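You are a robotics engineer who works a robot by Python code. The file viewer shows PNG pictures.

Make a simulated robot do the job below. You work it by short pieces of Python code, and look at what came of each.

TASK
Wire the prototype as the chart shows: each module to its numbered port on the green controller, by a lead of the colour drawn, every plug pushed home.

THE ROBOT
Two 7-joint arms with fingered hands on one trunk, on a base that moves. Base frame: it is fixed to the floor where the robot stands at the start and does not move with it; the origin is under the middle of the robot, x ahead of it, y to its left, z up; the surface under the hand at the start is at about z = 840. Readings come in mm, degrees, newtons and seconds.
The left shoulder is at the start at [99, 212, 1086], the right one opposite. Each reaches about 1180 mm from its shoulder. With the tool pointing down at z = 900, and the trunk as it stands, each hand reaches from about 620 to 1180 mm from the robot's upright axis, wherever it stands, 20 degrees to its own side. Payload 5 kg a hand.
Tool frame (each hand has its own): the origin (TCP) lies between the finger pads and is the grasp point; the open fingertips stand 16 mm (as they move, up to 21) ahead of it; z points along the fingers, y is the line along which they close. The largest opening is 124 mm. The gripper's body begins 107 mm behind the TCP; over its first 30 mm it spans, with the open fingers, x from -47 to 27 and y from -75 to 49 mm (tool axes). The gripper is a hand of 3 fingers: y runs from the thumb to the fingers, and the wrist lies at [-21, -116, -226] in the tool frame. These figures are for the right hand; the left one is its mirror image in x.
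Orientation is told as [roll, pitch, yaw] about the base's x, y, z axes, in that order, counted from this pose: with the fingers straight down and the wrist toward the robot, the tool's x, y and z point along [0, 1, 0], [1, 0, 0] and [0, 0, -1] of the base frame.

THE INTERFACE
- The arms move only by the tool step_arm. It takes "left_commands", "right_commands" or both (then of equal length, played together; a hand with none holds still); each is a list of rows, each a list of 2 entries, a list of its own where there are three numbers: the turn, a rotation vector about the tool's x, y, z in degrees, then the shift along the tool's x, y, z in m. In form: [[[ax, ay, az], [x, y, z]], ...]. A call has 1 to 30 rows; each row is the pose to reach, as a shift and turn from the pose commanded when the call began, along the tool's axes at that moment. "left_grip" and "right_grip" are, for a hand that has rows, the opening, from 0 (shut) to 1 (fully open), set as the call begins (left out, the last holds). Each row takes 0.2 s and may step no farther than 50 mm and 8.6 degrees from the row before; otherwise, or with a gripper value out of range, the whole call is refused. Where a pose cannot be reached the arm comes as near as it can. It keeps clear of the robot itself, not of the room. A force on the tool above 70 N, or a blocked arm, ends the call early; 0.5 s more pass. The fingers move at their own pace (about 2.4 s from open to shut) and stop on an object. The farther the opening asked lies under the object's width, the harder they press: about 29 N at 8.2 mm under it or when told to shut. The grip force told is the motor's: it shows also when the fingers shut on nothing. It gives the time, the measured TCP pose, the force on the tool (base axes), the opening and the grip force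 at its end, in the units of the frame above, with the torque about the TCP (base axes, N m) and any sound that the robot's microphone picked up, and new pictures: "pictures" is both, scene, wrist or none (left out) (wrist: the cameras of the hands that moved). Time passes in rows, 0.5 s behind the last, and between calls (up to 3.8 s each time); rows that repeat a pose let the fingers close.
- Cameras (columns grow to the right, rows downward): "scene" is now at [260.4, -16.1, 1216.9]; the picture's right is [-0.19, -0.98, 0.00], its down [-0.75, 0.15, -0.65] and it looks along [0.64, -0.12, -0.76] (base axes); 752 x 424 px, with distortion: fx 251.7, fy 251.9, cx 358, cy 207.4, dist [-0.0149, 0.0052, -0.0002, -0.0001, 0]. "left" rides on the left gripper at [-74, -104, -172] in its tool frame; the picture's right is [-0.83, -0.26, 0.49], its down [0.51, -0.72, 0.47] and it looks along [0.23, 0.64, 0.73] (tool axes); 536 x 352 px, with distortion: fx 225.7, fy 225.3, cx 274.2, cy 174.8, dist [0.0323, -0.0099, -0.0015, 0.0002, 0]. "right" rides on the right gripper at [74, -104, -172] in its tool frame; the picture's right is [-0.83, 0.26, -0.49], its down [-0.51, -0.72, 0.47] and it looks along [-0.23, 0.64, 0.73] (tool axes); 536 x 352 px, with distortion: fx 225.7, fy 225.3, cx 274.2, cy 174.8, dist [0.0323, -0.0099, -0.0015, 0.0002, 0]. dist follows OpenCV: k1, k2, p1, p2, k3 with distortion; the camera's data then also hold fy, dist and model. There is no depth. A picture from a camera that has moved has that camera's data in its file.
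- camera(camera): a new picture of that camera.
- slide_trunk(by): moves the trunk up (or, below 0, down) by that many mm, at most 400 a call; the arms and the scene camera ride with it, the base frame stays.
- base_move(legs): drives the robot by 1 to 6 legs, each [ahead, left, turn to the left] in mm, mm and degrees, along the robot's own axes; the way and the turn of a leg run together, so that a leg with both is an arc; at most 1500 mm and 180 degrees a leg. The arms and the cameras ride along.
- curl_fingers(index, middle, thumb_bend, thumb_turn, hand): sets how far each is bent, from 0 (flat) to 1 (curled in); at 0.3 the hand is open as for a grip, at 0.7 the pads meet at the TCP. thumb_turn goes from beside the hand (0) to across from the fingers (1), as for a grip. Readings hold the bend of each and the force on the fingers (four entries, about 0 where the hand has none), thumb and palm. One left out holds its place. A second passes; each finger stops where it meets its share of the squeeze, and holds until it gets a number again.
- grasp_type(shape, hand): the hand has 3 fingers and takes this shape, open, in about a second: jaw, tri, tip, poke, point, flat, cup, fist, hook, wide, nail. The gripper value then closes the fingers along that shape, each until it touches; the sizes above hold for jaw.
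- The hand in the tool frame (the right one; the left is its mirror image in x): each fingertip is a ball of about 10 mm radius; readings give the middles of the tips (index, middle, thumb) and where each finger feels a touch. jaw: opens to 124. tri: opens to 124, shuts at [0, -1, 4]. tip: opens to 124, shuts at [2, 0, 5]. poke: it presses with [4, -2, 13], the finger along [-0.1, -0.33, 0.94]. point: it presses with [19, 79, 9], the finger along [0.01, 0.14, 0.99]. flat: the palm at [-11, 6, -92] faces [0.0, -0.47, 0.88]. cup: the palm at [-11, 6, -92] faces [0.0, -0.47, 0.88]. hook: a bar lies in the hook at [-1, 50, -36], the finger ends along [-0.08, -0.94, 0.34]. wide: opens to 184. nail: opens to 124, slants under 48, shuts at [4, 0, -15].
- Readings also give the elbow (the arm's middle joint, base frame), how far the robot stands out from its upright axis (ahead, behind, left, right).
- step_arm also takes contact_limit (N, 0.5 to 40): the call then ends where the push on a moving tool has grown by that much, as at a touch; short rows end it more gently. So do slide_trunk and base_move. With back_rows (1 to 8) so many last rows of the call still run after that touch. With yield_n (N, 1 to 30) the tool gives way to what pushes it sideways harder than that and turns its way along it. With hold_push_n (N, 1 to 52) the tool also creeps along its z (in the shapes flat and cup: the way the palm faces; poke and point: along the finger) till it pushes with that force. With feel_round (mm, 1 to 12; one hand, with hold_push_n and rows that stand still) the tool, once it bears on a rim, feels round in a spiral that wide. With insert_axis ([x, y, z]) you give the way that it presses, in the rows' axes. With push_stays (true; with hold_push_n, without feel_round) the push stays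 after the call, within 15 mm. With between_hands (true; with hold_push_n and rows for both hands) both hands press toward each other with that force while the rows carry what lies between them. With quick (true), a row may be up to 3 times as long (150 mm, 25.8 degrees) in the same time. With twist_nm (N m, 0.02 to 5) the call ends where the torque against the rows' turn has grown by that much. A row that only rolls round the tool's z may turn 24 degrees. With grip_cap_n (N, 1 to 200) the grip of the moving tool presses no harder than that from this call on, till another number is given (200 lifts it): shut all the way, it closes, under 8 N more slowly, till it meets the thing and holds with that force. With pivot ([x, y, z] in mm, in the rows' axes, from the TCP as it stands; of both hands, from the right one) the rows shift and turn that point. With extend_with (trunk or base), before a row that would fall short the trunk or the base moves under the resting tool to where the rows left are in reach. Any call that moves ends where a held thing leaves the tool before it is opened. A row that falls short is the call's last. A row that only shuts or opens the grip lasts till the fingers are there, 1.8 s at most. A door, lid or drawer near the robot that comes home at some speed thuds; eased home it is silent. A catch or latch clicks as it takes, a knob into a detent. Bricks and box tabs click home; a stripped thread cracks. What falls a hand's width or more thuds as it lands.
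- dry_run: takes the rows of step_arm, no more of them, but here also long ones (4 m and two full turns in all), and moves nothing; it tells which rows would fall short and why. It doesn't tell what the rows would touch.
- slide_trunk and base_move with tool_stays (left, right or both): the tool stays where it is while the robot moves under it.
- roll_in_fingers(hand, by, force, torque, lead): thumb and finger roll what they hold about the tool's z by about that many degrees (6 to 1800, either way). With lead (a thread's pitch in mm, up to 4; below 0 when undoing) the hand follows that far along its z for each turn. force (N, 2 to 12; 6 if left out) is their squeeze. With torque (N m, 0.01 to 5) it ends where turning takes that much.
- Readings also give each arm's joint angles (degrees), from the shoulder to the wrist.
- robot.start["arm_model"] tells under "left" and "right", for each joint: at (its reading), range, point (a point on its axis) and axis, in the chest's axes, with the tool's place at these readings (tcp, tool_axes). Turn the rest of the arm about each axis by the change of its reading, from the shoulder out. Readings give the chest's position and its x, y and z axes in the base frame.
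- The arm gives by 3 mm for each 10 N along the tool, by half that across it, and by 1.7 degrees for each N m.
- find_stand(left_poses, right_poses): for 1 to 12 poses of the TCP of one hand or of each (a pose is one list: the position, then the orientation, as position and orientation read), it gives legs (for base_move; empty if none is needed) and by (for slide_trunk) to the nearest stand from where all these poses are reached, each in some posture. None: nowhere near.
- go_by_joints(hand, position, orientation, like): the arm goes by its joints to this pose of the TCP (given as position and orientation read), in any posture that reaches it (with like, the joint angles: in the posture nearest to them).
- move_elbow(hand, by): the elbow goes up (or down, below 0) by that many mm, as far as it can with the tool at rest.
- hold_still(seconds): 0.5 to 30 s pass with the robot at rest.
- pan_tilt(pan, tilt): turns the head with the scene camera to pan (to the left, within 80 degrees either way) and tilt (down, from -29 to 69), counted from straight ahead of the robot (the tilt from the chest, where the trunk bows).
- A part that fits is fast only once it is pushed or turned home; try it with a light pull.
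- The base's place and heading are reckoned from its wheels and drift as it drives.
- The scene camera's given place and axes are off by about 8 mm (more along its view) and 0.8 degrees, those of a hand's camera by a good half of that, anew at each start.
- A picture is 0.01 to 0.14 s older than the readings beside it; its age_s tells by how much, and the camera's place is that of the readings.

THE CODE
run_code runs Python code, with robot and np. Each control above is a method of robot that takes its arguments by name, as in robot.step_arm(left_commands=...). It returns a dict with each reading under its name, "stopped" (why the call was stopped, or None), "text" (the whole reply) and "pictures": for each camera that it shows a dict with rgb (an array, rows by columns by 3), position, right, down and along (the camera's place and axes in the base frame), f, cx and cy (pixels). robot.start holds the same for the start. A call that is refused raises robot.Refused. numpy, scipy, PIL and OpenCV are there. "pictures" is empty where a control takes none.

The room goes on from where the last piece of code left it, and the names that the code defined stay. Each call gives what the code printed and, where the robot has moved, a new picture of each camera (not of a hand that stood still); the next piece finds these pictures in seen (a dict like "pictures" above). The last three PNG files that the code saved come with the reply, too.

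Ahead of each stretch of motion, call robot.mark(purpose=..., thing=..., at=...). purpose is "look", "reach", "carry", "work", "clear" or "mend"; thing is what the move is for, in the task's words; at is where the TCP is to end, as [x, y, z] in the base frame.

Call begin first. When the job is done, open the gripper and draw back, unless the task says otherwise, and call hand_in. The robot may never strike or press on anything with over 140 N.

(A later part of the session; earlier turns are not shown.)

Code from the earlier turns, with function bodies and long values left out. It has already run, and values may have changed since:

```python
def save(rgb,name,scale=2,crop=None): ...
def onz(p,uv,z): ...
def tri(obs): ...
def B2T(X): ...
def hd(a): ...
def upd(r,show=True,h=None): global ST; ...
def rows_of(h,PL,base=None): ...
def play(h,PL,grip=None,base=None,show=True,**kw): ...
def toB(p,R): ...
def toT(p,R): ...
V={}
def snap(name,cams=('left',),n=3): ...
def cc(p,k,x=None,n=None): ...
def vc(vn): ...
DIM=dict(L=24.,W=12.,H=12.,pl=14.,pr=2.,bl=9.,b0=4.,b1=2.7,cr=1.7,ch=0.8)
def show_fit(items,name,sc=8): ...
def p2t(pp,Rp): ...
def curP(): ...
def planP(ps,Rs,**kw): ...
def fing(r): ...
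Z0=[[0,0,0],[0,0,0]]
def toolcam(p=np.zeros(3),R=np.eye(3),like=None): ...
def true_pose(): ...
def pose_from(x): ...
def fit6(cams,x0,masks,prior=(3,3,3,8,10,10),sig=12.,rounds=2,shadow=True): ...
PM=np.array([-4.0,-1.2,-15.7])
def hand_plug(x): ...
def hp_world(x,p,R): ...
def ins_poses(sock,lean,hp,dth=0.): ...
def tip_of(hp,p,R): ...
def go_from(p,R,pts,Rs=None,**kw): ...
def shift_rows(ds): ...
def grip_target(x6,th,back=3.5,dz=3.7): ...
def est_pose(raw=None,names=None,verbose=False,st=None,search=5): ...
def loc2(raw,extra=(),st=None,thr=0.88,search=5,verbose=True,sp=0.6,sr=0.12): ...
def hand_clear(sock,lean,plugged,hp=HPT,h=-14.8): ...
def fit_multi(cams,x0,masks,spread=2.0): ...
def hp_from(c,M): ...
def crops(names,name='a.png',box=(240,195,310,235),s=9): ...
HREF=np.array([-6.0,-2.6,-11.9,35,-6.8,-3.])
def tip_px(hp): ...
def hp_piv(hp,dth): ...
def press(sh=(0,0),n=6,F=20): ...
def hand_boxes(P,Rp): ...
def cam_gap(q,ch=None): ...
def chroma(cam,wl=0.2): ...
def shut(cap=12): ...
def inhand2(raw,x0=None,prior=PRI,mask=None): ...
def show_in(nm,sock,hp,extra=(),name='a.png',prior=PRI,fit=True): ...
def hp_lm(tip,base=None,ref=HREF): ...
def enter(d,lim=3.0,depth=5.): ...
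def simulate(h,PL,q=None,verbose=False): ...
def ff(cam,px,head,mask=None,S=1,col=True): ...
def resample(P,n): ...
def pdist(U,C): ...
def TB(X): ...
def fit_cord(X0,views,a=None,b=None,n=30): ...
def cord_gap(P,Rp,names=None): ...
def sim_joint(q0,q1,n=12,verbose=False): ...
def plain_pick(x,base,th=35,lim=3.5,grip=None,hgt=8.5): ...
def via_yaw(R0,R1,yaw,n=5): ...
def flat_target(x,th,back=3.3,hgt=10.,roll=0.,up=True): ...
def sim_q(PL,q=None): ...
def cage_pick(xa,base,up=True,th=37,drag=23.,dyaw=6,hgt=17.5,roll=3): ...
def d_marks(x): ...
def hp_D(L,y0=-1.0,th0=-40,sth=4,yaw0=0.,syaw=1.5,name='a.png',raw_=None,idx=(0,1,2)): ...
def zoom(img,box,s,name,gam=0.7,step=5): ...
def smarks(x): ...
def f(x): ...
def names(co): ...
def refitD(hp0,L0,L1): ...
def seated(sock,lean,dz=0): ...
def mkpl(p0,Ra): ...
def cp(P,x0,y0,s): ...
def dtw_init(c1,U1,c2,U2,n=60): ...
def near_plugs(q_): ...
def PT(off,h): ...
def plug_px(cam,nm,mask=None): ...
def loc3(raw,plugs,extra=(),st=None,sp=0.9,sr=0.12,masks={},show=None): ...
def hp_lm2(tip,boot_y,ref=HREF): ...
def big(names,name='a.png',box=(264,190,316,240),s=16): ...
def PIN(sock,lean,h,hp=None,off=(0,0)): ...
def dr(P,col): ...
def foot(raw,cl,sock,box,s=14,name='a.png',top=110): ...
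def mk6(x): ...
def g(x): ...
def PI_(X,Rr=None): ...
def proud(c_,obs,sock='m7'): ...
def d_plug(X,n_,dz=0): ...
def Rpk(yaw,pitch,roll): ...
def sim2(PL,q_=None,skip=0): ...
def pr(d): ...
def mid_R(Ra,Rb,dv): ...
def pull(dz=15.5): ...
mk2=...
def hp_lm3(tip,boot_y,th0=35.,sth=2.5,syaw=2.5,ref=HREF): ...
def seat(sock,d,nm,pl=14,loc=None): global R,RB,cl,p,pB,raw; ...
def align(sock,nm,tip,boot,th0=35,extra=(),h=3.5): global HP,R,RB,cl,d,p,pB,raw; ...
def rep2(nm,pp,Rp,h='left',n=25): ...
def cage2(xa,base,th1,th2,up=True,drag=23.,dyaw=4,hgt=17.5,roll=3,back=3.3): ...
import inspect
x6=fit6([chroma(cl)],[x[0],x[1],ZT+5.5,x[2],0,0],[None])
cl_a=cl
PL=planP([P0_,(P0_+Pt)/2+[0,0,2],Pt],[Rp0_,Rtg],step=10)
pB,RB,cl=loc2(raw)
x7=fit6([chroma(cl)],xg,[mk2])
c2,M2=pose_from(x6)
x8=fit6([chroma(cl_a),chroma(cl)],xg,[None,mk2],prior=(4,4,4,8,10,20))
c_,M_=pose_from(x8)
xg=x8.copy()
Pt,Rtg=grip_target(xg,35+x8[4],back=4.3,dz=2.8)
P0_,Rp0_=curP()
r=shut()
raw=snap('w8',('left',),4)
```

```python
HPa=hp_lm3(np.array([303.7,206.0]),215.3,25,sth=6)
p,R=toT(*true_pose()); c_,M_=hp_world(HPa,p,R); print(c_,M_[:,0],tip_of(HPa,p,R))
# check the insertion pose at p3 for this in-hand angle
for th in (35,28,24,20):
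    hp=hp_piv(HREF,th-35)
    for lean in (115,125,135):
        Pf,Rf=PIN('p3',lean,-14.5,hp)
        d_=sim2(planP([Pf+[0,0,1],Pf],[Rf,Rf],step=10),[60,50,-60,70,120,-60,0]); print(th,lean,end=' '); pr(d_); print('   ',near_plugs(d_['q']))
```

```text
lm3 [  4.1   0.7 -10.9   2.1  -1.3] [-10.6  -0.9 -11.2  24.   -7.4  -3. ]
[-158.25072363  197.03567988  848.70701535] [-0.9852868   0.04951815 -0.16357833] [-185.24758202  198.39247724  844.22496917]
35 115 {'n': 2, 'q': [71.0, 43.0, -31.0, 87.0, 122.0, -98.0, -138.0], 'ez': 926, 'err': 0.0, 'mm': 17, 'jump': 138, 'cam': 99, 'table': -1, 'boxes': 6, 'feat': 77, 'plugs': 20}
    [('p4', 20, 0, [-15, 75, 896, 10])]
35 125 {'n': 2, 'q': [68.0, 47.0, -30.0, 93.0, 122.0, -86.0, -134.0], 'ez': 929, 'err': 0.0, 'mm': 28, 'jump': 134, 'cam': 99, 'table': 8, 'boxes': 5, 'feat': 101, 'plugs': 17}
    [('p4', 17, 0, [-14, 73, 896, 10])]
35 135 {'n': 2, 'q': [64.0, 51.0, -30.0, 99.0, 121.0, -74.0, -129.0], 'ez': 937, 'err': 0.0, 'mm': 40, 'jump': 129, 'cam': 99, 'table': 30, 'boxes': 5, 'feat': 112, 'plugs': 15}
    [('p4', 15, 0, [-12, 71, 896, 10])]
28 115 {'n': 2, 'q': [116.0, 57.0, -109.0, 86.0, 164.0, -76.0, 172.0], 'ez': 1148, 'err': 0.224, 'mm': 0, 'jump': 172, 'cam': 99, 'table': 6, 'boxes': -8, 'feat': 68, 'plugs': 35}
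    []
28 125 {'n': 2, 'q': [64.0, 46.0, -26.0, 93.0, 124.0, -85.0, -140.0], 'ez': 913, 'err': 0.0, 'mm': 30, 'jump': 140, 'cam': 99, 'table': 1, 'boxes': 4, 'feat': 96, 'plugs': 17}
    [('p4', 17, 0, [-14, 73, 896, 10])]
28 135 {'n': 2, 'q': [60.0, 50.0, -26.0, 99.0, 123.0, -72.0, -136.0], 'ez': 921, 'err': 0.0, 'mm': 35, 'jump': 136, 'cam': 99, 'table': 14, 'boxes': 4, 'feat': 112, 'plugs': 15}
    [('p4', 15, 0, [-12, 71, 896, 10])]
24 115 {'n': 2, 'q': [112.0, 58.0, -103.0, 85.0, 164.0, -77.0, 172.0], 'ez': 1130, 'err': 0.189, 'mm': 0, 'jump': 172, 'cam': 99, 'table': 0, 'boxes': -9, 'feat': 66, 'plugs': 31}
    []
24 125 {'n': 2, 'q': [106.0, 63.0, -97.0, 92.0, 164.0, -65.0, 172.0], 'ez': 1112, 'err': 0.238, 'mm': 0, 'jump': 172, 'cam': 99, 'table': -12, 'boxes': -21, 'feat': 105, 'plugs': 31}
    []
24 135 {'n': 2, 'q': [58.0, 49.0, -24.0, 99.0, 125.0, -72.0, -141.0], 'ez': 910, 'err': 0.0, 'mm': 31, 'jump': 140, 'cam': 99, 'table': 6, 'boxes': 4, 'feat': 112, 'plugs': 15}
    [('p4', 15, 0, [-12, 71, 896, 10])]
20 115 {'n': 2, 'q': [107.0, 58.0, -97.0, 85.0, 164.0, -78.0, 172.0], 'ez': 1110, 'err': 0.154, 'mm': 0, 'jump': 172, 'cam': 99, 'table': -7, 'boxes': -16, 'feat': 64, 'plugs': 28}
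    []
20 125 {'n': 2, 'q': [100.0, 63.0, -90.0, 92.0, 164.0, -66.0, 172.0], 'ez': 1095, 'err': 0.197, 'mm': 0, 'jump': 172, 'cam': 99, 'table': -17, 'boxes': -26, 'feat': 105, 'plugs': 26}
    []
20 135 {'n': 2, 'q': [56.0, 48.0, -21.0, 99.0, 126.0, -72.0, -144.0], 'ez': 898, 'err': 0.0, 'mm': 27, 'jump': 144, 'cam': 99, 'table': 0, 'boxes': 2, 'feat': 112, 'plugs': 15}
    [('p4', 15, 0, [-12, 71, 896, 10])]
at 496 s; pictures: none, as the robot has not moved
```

```python
for h in (HREF,HPa):
    c_,M_=hand_plug(h); print(((c_-PM)@M_).round(1))
print(PM,DIM)
cam=cc(toolcam(like=raw),'left')
x0=np.array(HPa,float)
its=[]
for h in (HPa,hp_lm3(np.array([303.7,206.0]),215.3,30,sth=1)):
    c_,M_=hand_plug(h); its.append((cam,c_,M_,DIM)); print(((c_-PM)@M_).round(1))
show_fit(its,'a.png')
save(snap('w8s',('scene',),3)['rgb'],'b.png',10,(140,230,215,290))
```

```text
[ 4.  -0.8 -2. ]
[ 7.7  1.4 -1.4]
[ -4.   -1.2 -15.7] {'L': 25.2, 'W': 11.0, 'H': 11.0, 'pl': 14.8, 'pr': 1.6, 'bl': 10.0, 'b0': 3.7, 'b1': 2.5, 'cr': 1.7, 'ch': 1.1}
lm3 [ 4.8  0.8 -5.5  2.5  2.4] [-10.9  -0.6 -10.4  29.5  -4.1  -3. ]
[ 7.7  1.4 -1.4]
[ 8.5  1.2 -1.2]
at 496 s; pictures: a.png, b.png
```

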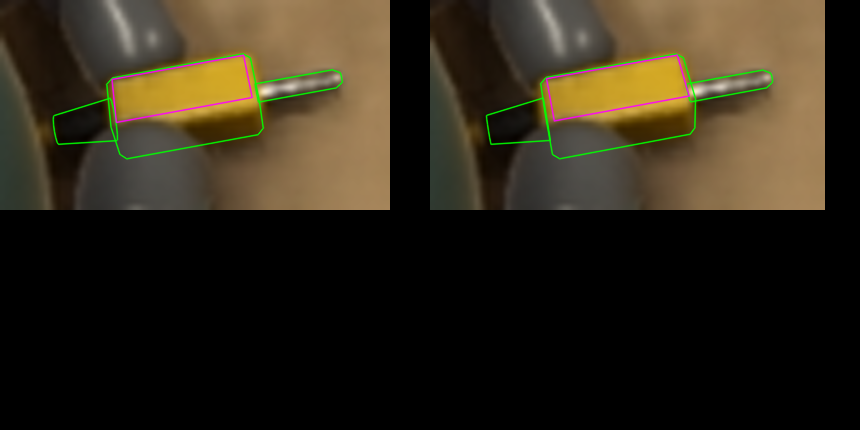

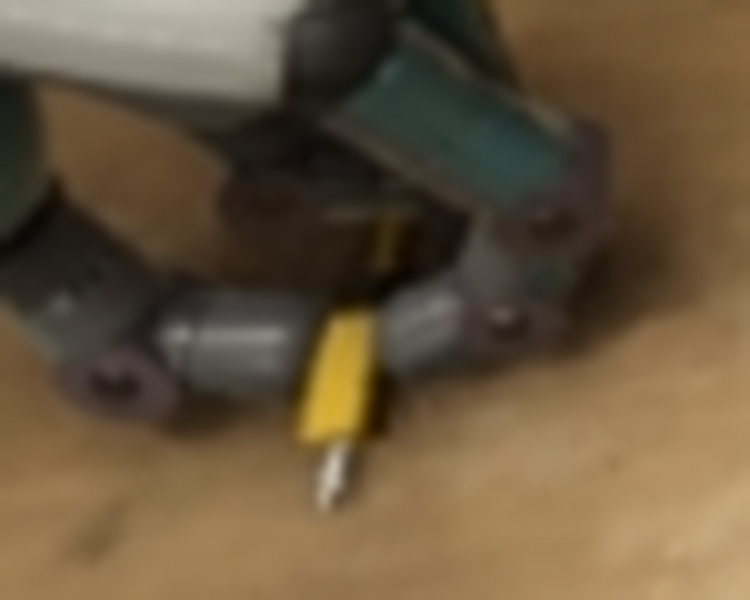

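```python
xg=x8.copy(); xg[3]+=3; xg[0]-=2
Pt,Rtg=grip_target(xg,35+x8[4]+1,back=4.0,dz=2.3)
P0_,Rp0_=curP(); print(P0_,Pt)
PL=planP([P0_,Pt],[Rp0_,Rtg],step=10,nmin=1)
robot.mark(purpose='mend',thing='yellow lead plug: pinch it nearer the middle',at=[float(v) for v in PL[-1][0]])
b_=true_pose()
rows=[Z0]+rows_of('left',PL,b_)
r=robot.step_arm(left_commands=rows,left_grip=18/124); upd(r,True,'left'); fing(r)
raw=snap('w9',('left',),4); pB,RB,cl=loc2(raw)
x9=fit6([chroma(cl)],x8,[mk2],prior=(3,3,1,8,5,10)); print(x9)
c_,M_=pose_from(x9); c2,M2=pose_from(x8); show_fit([(cl,c_,M_,DIM),(cl,c2,M2,DIM)],'a.png'); print(toT(c_+27.4*M_[:,0],M_)[0], curP()[0])
big(['w9'],'b.png',box=(240,185,315,245),s=11)
```

```text
[-150.78442793  198.00025426  851.38086683] [-152.50445013  198.19853655  854.59863617]
left t 497.6 p [714.8, 3.5, 837.6] o [-15.6, -1.5, -103.3] F [-0.7, 0.5, 0.1] w 18.9 g 0.1 q [102.8, 74.5, -85.7, 108.4, 122.7, -68.3, -57.7] elb [534.6, 427.5, 1137.0]
  | left joints allow a turn about the tool's z of: [140.0, -200.0]
   tips [[-5.2, 18.4, -15.4], [11.7, -4.0, -66.5], [-2.0, -21.8, -17.4]] ff [0.1, 0.1, 0.0, 0.0, 0.0, 0.0] T [-0.04, 0.0, -0.03] {}
no sockets
[-159.8042575   195.01500264  850.19876183  170.61251017  -13.08861451
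   11.54938744]
[-186.13501915  199.36812546  843.9938192 ] [-152.05352895  198.37731252  853.2553952 ]
at 498 s; pictures: scene, left, a.png, b.png
```

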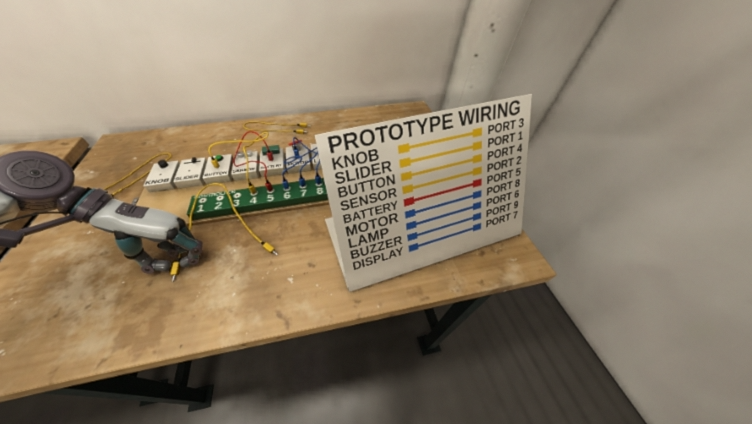

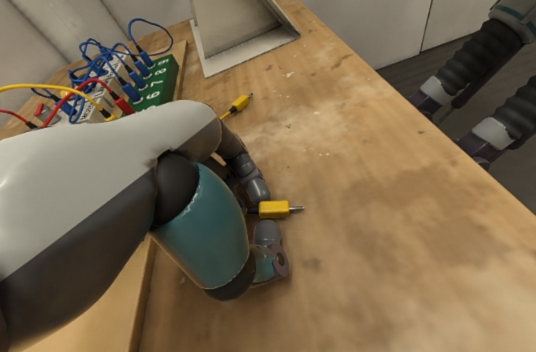

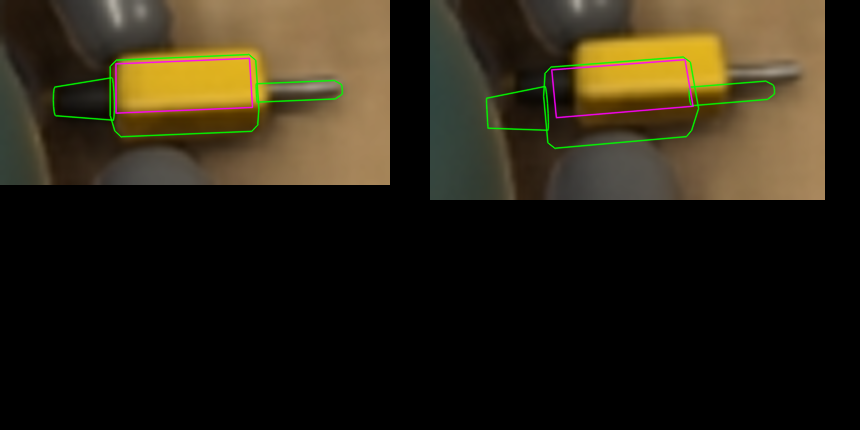

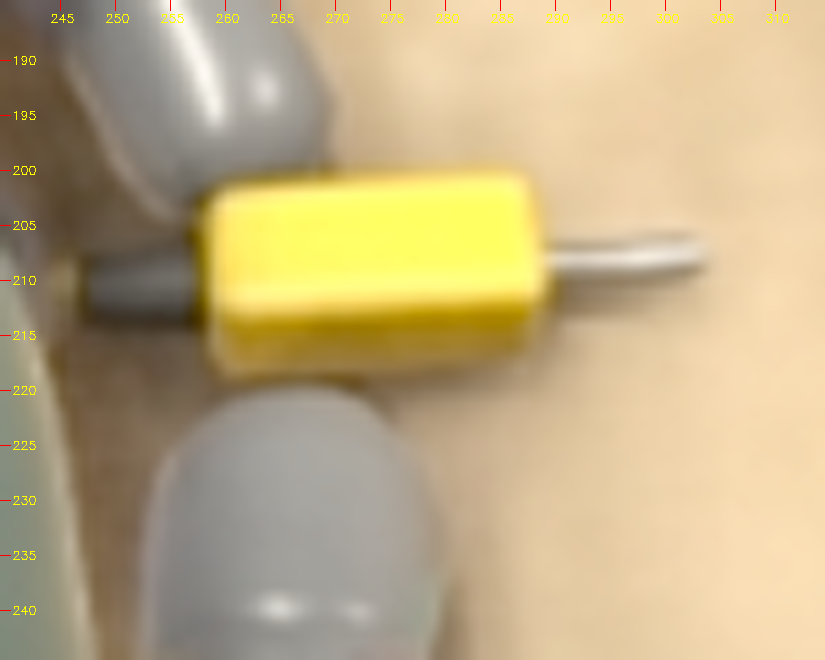

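```python
xg=np.array([-159.6,195.2,849.3,175,-13.3,0])
Pt,Rtg=grip_target(xg,23,back=3.8,dz=2.0)
P0_,Rp0_=curP(); print(P0_,Pt)
PL=planP([P0_,Pt],[Rp0_,Rtg],step=10,nmin=2)
r=play('left',PL,base=true_pose(),contact_limit=3); fing(r)
raw=snap('w10',('left',),4); pB,RB,cl=loc2(raw)
x10=fit6([chroma(cl)],xg,[mk2],prior=(3,3,0.7,8,3,10)); print(x10)
c_,M_=pose_from(x10); show_fit([(cl,c_,M_,DIM)],'a.png'); print(toT(c_+27.4*M_[:,0],M_)[0], curP()[0], ((toT(c_,M_)[0]-curP()[0])@toT(c_,M_)[1]))
big(['w10'],'b.png',box=(240,185,315,245),s=11)
```

```text
[-152.05352895  198.37731252  853.2553952 ] [-155.13750404  194.80958219  852.01519871]
left t 499.0 p [708.6, 1.4, 836.8] o [-23.1, -1.0, -109.0] F [0.2, -1.4, -0.5] w 18.8 g 0.1 q [103.0, 69.9, -86.0, 103.9, 125.4, -77.2, -58.2] elb [560.9, 402.4, 1121.9]
  | left joints allow a turn about the tool's z of: [130.0, -210.0]
   tips [[-4.3, 18.7, -15.8], [12.6, -5.1, -56.4], [-2.9, -19.2, -16.9]] ff [0.0, 0.0, 0.0, 0.0, 0.1, 0.0] T [0.02, -0.01, -0.03] {}
no sockets
[-163.30805653  190.93574823  849.62564524  163.88197351   -6.04092564
   12.35418891]
[-189.48484147  198.50021169  846.74210182] [-154.67291858  194.54771798  853.44347018] [ 7.65424817  5.0832925  -4.21430214]
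at 499 s; pictures: scene, left, a.png, b.png
```

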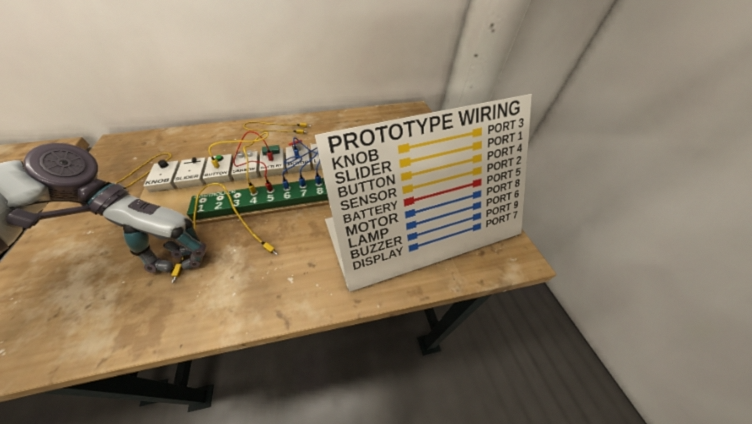

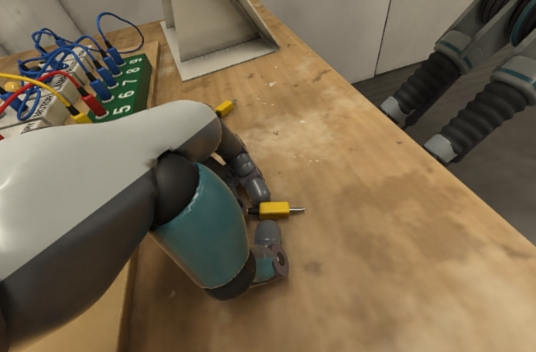

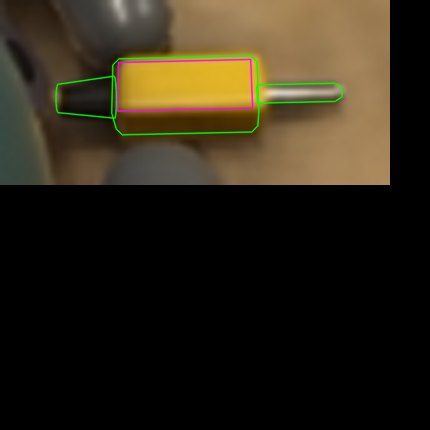

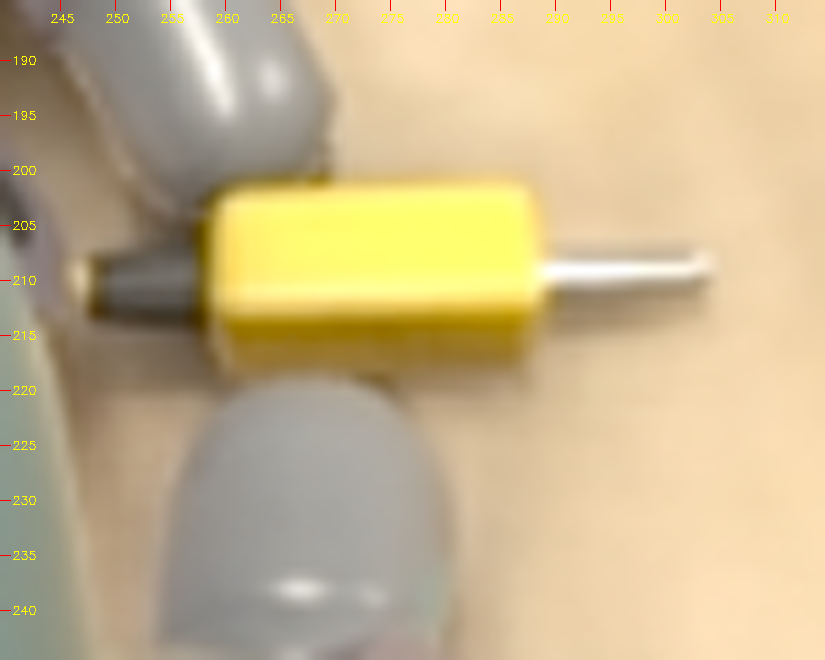

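```python
xf=ff(cl,(273,209),166,mk2); print(xf)
Pt,Rtg=flat_target([xf[0],xf[1],xf[2]+3],33,back=2.3,hgt=9.)
P0_,Rp0_=curP(); print(P0_,Pt)
PL=planP([P0_,Pt],[Rp0_,Rtg],step=10,nmin=2); pr(sim2(PL))
```

```text
[-163.6341158   188.75180636  159.77536736]
[-154.67291858  194.54771798  853.44347018] [-159.90206922  187.5947865   849.97734455]
{'n': 3, 'q': [104.0, 62.0, -88.0, 98.0, 127.0, -91.0, -60.0], 'ez': 1109, 'err': 0.0, 'mm': 24, 'jump': 4, 'cam': 56, 'table': 47, 'boxes': 46, 'feat': 119, 'plugs': 118}
at 499 s; pictures: none, as the robot has not moved
```

```python
Pt,Rtg=flat_target([-166.5,193.0,172],33,back=2.5,hgt=9.5)
P0_,Rp0_=curP(); print(P0_,Pt)
PL=planP([P0_,Pt],[Rp0_,Rtg],step=10,nmin=2); pr(sim2(PL))
r=play('left',PL,base=true_pose(),contact_limit=3); fing(r)
raw=snap('w11',('left',),4); pB,RB,cl=loc2(raw)
xf=ff(cl,(273,209),166,mk2); print(xf)
x10=fit6([chroma(cl)],[xf[0],xf[1],846.8,xf[2],-1,0],[mk2],prior=(3,3,0.7,8,3,10)); print(x10)
c_,M_=pose_from(x10); show_fit([(cl,c_,M_,DIM)],'a.png'); print(toT(c_+27.4*M_[:,0],M_)[0], curP()[0], ((toT(c_,M_)[0]-curP()[0])@toT(c_,M_)[1]))
big(['w11'],'b.png',box=(240,185,315,245),s=11)
```

```text
[-154.67291858  194.54771798  853.44347018] [-162.43268801  192.42837658  850.47734455]
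{'n': 2, 'q': [103.0, 66.0, -88.0, 99.0, 129.0, -85.0, -56.0], 'ez': 1114, 'err': 0.0, 'mm': 29, 'jump': 4, 'cam': 67, 'table': 47, 'boxes': 50}
left t 500.4 p [703.1, 2.7, 836.3] o [-28.6, -0.7, -110.7] F [0.0, 0.5, 2.4] w 18.9 g 0.1 q [102.7, 67.3, -87.1, 100.8, 127.2, -81.8, -57.4] elb [571.3, 386.8, 1123.0]
STOPPED: stopped in row 2 (left hand): the force on the tool changed by as much as was asked; the commanded pose now lies on the row's line, as far along as the tool got
  | left joints allow a turn about the tool's z of: [120.0, -220.0] | stopped in row 2 (left hand): the force on the tool changed by as much as was asked; the commanded pose now lies on the row's line, as far along as the tool got
   tips [[-4.3, 18.7, -15.8], [12.6, -5.1, -56.4], [-2.9, -19.8, -15.7]] ff [0.0, 0.1, 0.1, 0.1, 3.1, 0.1] T [0.06, 0.0, -0.01] {'left_touch': [None, None, [3.5, -19.7, -5.5]]}
no sockets
[-171.52195154  188.79114809  162.45809289]
[-171.33446616  188.38762295  846.22283578  159.16660302    5.57547253
   10.7706705 ]
[-196.82186196  198.08638014  848.88493344] [-158.74944273  192.9347429   852.46806399] [ 9.49024283  7.22621316 -8.70512058]
at 500 s; pictures: scene, left, a.png, b.png
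```

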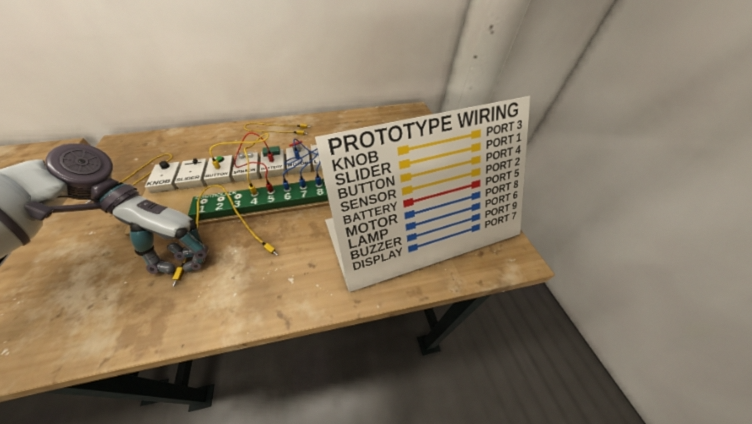

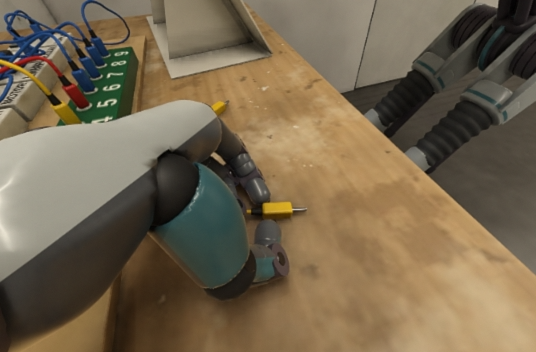

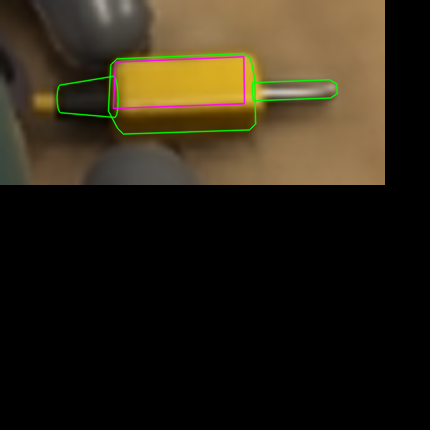

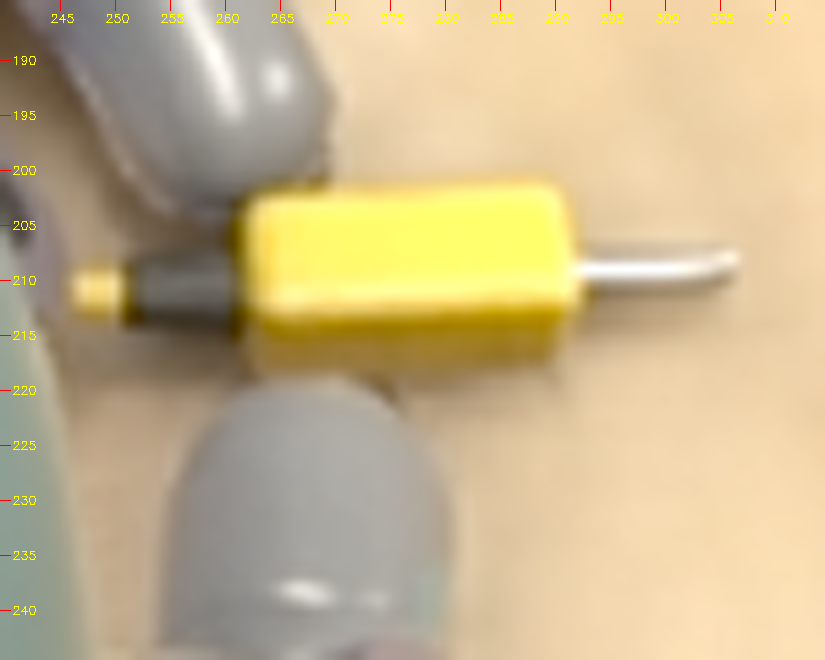

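```python
snap('w12',('scene','right'),4)
save(V['w12_scene']['rgb'],'a.png',8,(130,170,290,300))
save(V['w12_right']['rgb'],'b.png',8,(0,130,130,260))
save(V['w11_left']['rgb'],'c.png',5,(180,130,330,290))
```

```text
at 500 s; pictures: a.png, b.png, c.png
```

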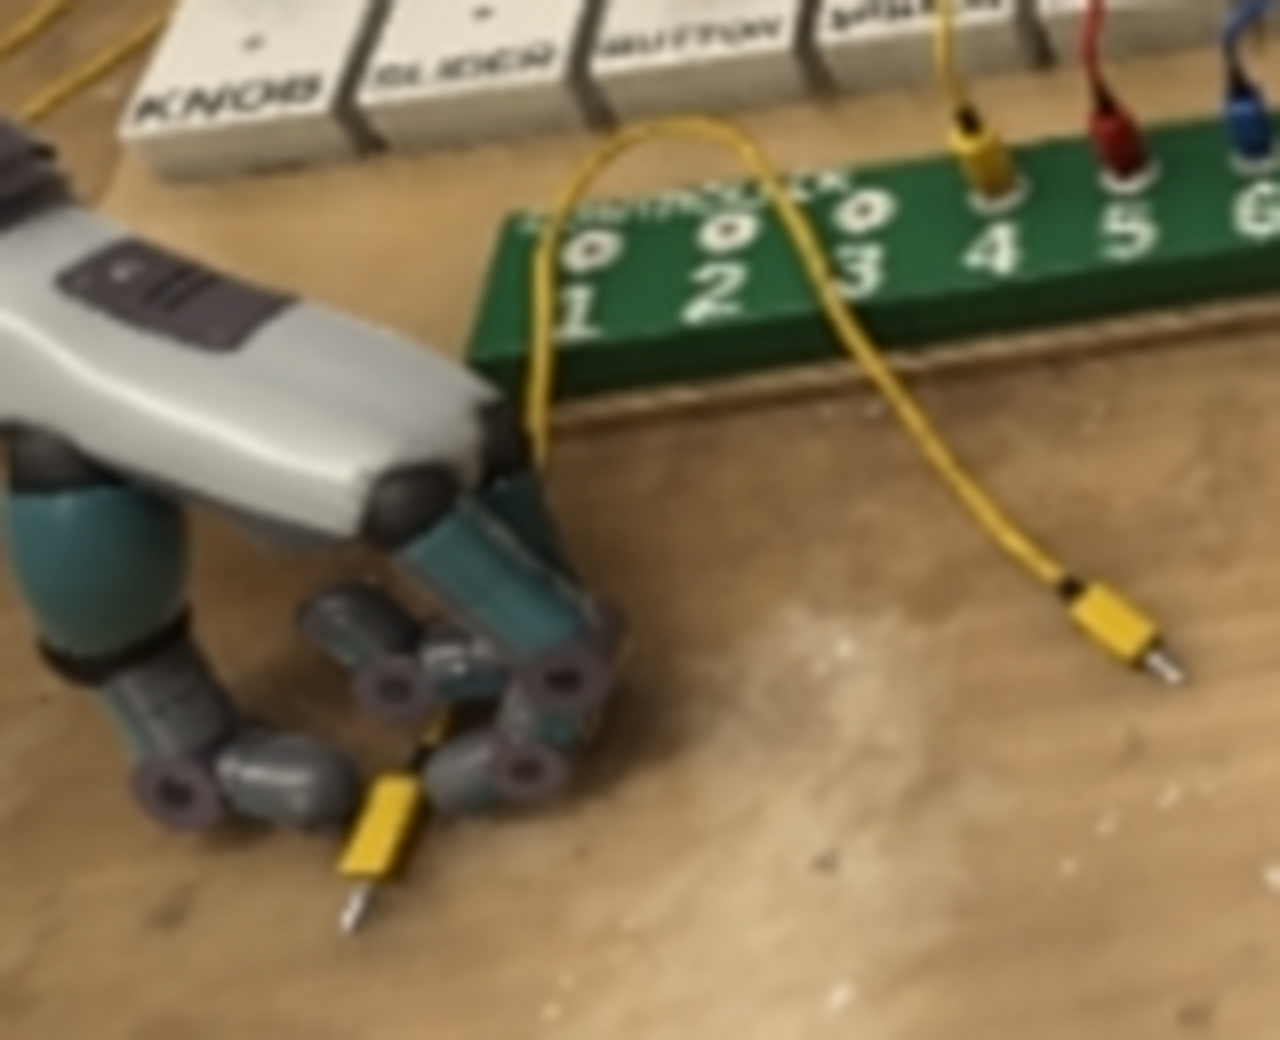

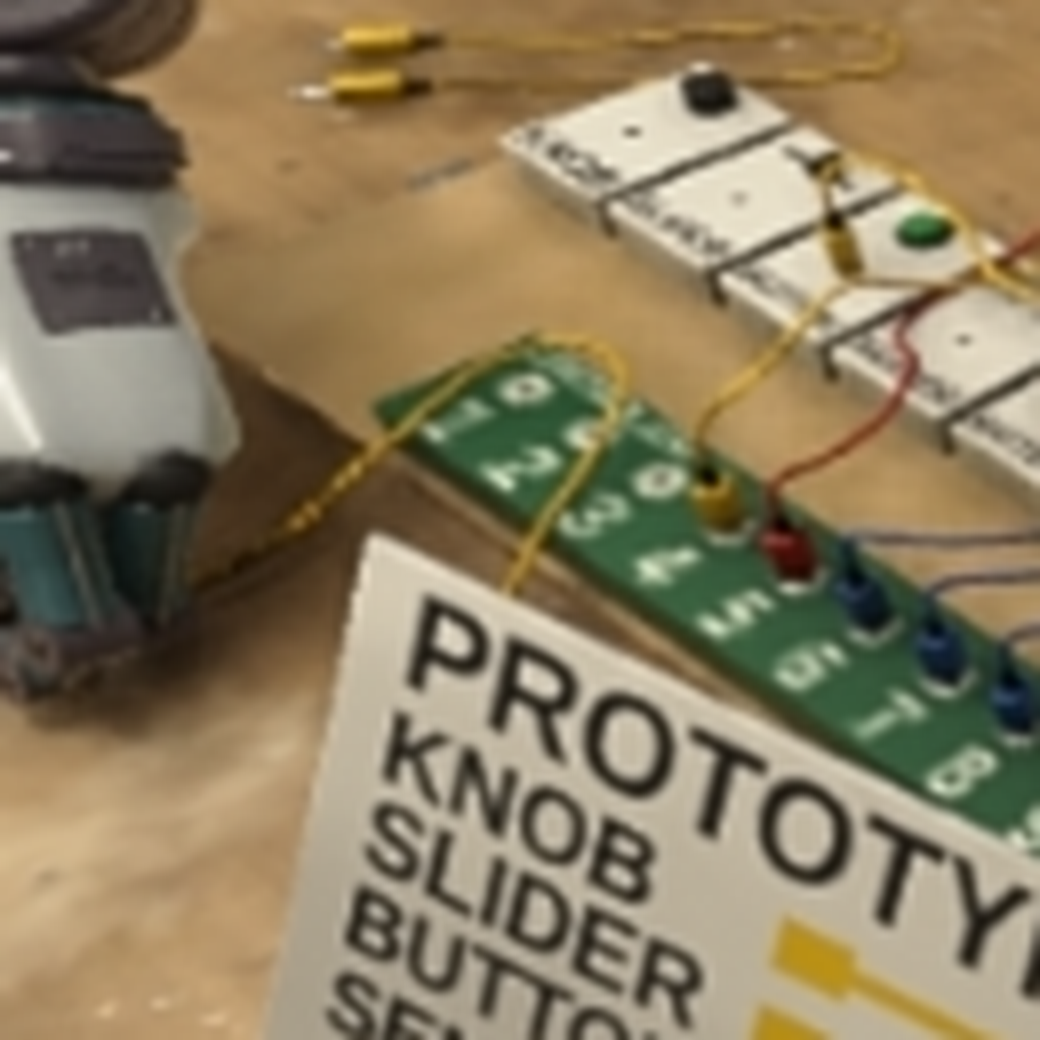

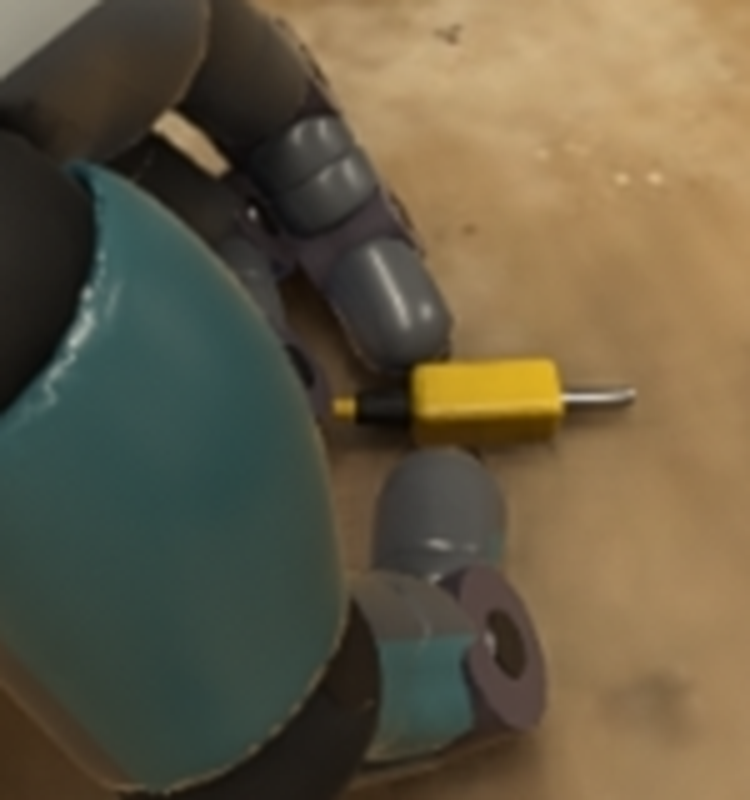

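```python
a_=hd(168)
rows=shift_rows([[0,0,0]]) 
P0_,Rp0_=curP()
PL=[toB(*p2t(P0_+[0,0,7.5]+1*a_,Rp0_)),toB(*p2t(P0_+[0,0,8]+9*a_,Rp0_))]
r=play('left',PL,base=true_pose()); fing(r)
raw=snap('w13',('left',),4); pB,RB,cl=loc2(raw)
x10=fit6([chroma(cl)],[-171.5,188.8,848,163,-8,0],[mk2],prior=(4,4,1.2,8,5,10)); print(x10)
c_,M_=pose_from(x10); show_fit([(cl,c_,M_,DIM)],'a.png'); print(toT(c_+27.4*M_[:,0],M_)[0], curP()[0], ((toT(c_,M_)[0]-curP()[0])@toT(c_,M_)[1]))
big(['w13'],'b.png',box=(240,185,315,245),s=11)
```

```text
left t 501.1 p [695.1, 8.2, 842.6] o [-28.1, -0.8, -110.3] F [-0.7, 0.1, 1.1] w 18.8 g 0.2 q [102.6, 68.9, -86.5, 102.8, 127.1, -81.2, -56.7] elb [563.7, 396.6, 1124.2]
  | left joints allow a turn about the tool's z of: [120.0, -220.0]
   tips [[-4.3, 18.7, -15.8], [12.6, -5.1, -56.4], [-2.9, -19.8, -15.7]] ff [0.1, 0.0, 0.0, 0.1, 0.1, 0.1] T [0.01, 0.02, -0.04] {}
no sockets
[-1.71369511e+02  1.88673504e+02  8.44742151e+02  1.64868980e+02
 -1.55731371e+01 -6.60329655e-02]
[-196.84857217  195.56308313  837.38612231] [-167.70637755  195.87615736  858.876359  ] [  5.38983957   7.92429917 -13.16159943]
at 501 s; pictures: scene, left, a.png, b.png
```

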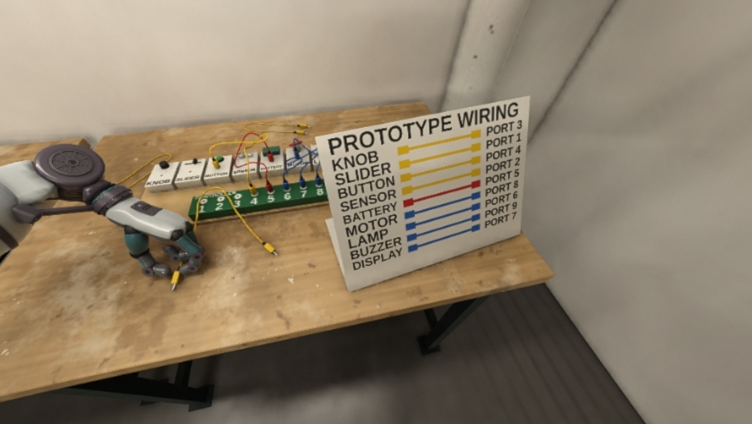

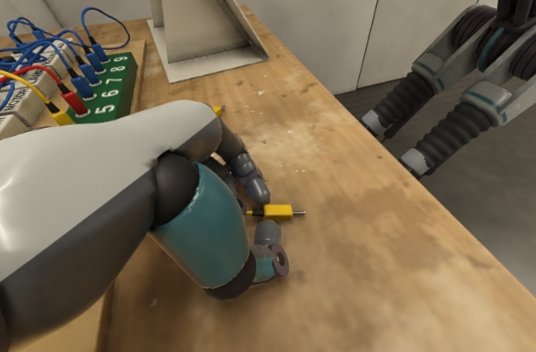

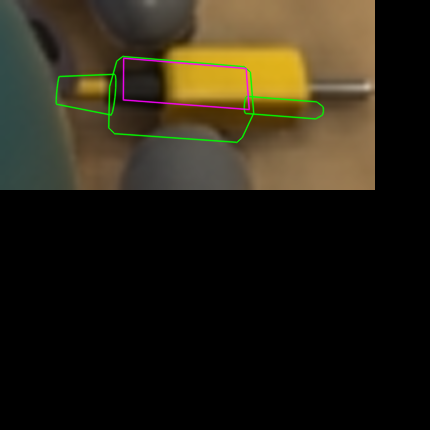

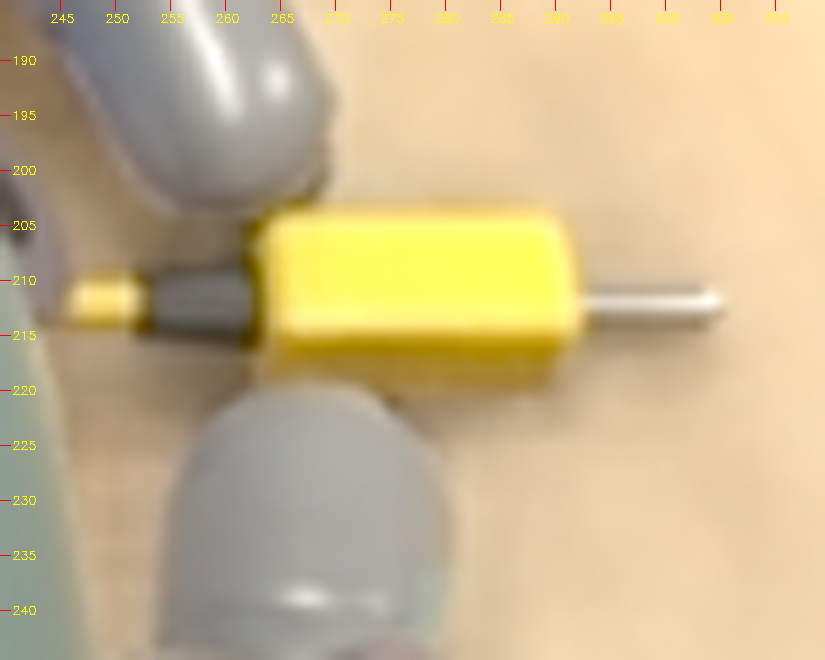

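```python
P0_,Rp0_=curP()
PL=[toB(*p2t(P0_+6*hd(168+90),Rp0_))]*2
r=play('left',PL,32/124,base=true_pose()); fing(r)
raw=snap('w14',('left',),4); pB,RB,cl=loc2(raw)
xf=ff(cl,(277,209),163,mk2); print(xf)
x10=fit6([chroma(cl)],[xf[0],xf[1],847.5,xf[2],-5,0],[mk2],prior=(4,4,1.2,8,5,10)); print(x10)
c_,M_=pose_from(x10); show_fit([(cl,c_,M_,DIM)],'a.png'); print(toT(c_+27.4*M_[:,0],M_)[0], curP()[0], ((toT(c_,M_)[0]-curP()[0])@toT(c_,M_)[1]))
big(['w14'],'b.png',box=(240,180,315,245),s=11)
```

```text
left t 501.8 p [693.5, 1.3, 842.6] o [-28.1, -0.8, -110.3] F [-0.6, -0.4, -0.4] w 31.6 g 0.0 q [102.5, 68.6, -86.4, 103.2, 127.0, -80.9, -56.2] elb [566.3, 394.4, 1122.3]
  | left joints allow a turn about the tool's z of: [120.0, -220.0]
   tips [[-3.2, 25.8, -14.9], [12.6, -5.1, -56.4], [-2.3, -26.5, -15.5]] ff [0.1, 0.0, 0.0, 0.0, 0.1, 0.1] T [0.04, 0.0, 0.03] {}
no sockets
[-183.27853038  182.52749881  155.85113917]
[-181.27050141  186.4530492   850.4059387   161.06200284   -1.11606614
  -31.11716419]
[-207.18243194  195.34388883  849.87224706] [-167.28897978  190.07574052  859.13402599] [12.21669915 11.20671863 -3.15405555]
at 502 s; pictures: scene, left, a.png, b.png
```

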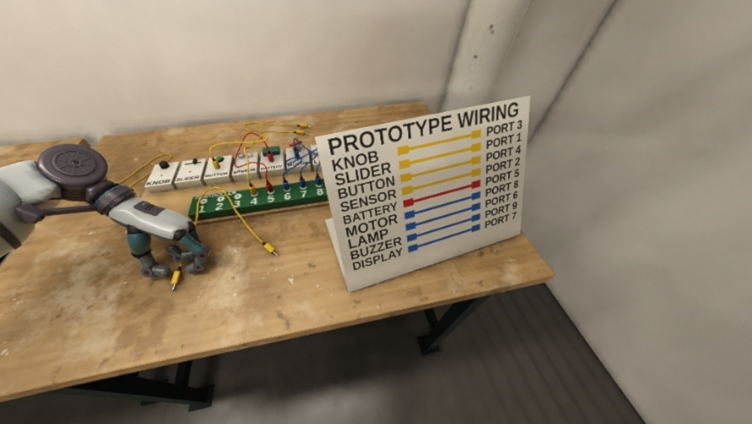

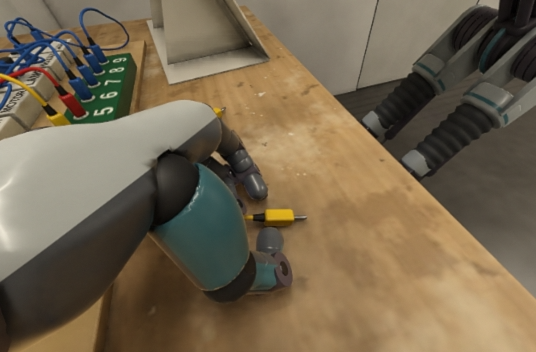

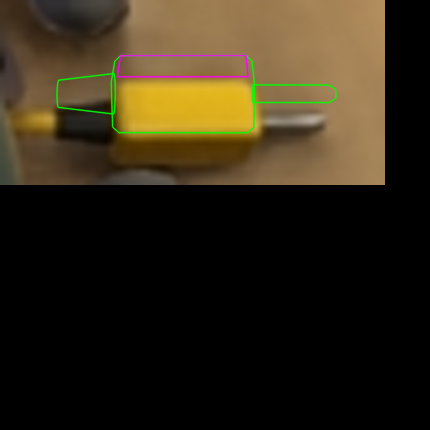

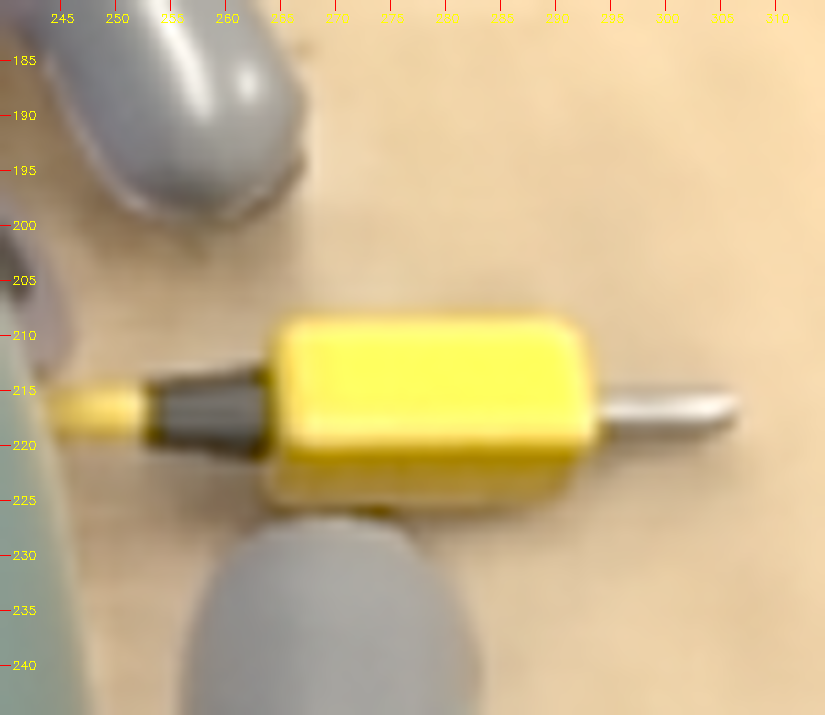

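```python
xf=ff(cl,(279,216),163,mk2); print(xf)
its=[]
for pit,z in ((0,846.5),(-13,849.2)):
    c=B2T(onz(cl,np.array([279,216.8]),z)[0])
    x10=fit6([chroma(cl)],[c[0],c[1],z,163,pit,0],[mk2],prior=(3,3,0.5,8,4,5)); print(x10)
    c_,M_=pose_from(x10); its.append((cl,c_,M_,DIM)); print(toT(c_+27.4*M_[:,0],M_)[0], curP()[0], ((toT(c_,M_)[0]-curP()[0])@toT(c_,M_)[1]))
show_fit(its,'a.png')
save(snap('w14s',('scene',),4)['rgb'],'b.png',10,(135,230,225,300))
```

```text
[-180.20716542  189.44609088  161.43989598]
[-180.2182786   189.34528517  846.60647215  160.85112426    1.00948331
    4.9036285 ]
[-206.09820382  198.331744    847.08920249] [-167.28897978  190.07574052  859.13402599] [ 11.75173903   3.82438636 -13.11146968]
[-179.80506995  190.89076953  849.04331414  168.69576544  -11.39267872
    2.44420879]
[-206.14411026  196.15585353  843.63093517] [-167.28897978  190.07574052  859.13402599] [14.18130497  1.33554593 -7.49974382]
at 502 s; pictures: a.png, b.png
```

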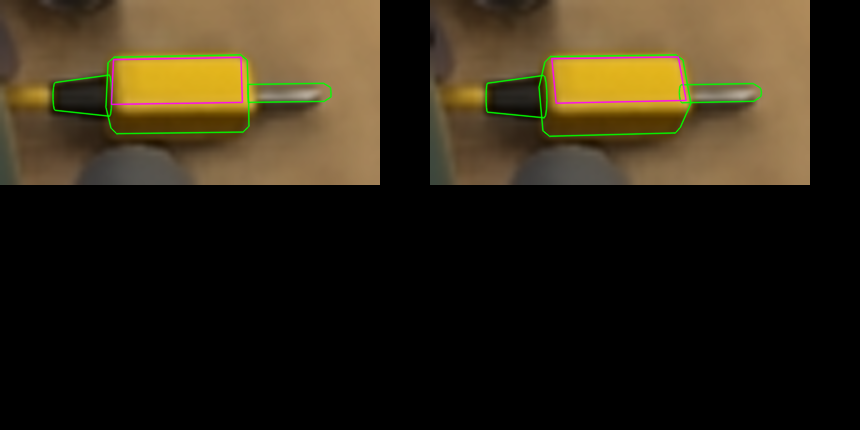

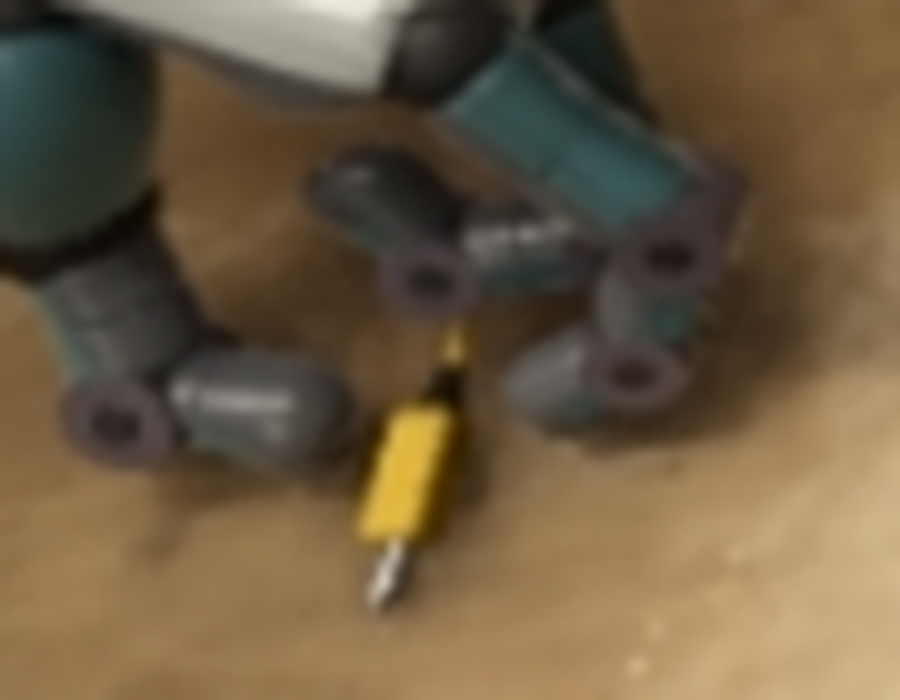

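```python
xg=np.array([-180.8,191.0,849.0,172,-10,0])
Pt,Rtg=grip_target(xg,25,back=2.8,dz=3.3)
P0_,Rp0_=curP(); print(P0_,Pt)
PL=[toB(*p2t(np.r_[Pt[:2],P0_[2]+0.5],Rtg)),toB(*p2t(Pt+[0,0,0.5],Rtg))]
r=play('left',PL,26/124,base=true_pose(),contact_limit=3); fing(r)
raw=snap('w15',('left',),4); pB,RB,cl=loc2(raw)
big(['w15'],'b.png',box=(240,180,315,245),s=11)
```

```text
[-167.28897978  190.07574052  859.13402599] [-176.688306    190.42213909  852.47703059]
left t 502.9 p [684.0, 5.8, 836.3] o [-25.5, -1.0, -112.1] F [0.7, 0.9, 0.3] w 25.5 g 0.0 q [101.7, 69.9, -86.0, 105.5, 125.3, -79.4, -58.3] elb [560.0, 402.4, 1123.4]
  | left joints allow a turn about the tool's z of: [130.0, -210.0]
   tips [[-4.9, 21.4, -15.4], [12.6, -5.1, -56.4], [-3.3, -22.2, -17.1]] ff [0.1, 0.0, 0.1, 0.0, 0.0, 0.0] T [-0.02, -0.02, 0.0] {}
no sockets
at 503 s; pictures: scene, left, b.png
```

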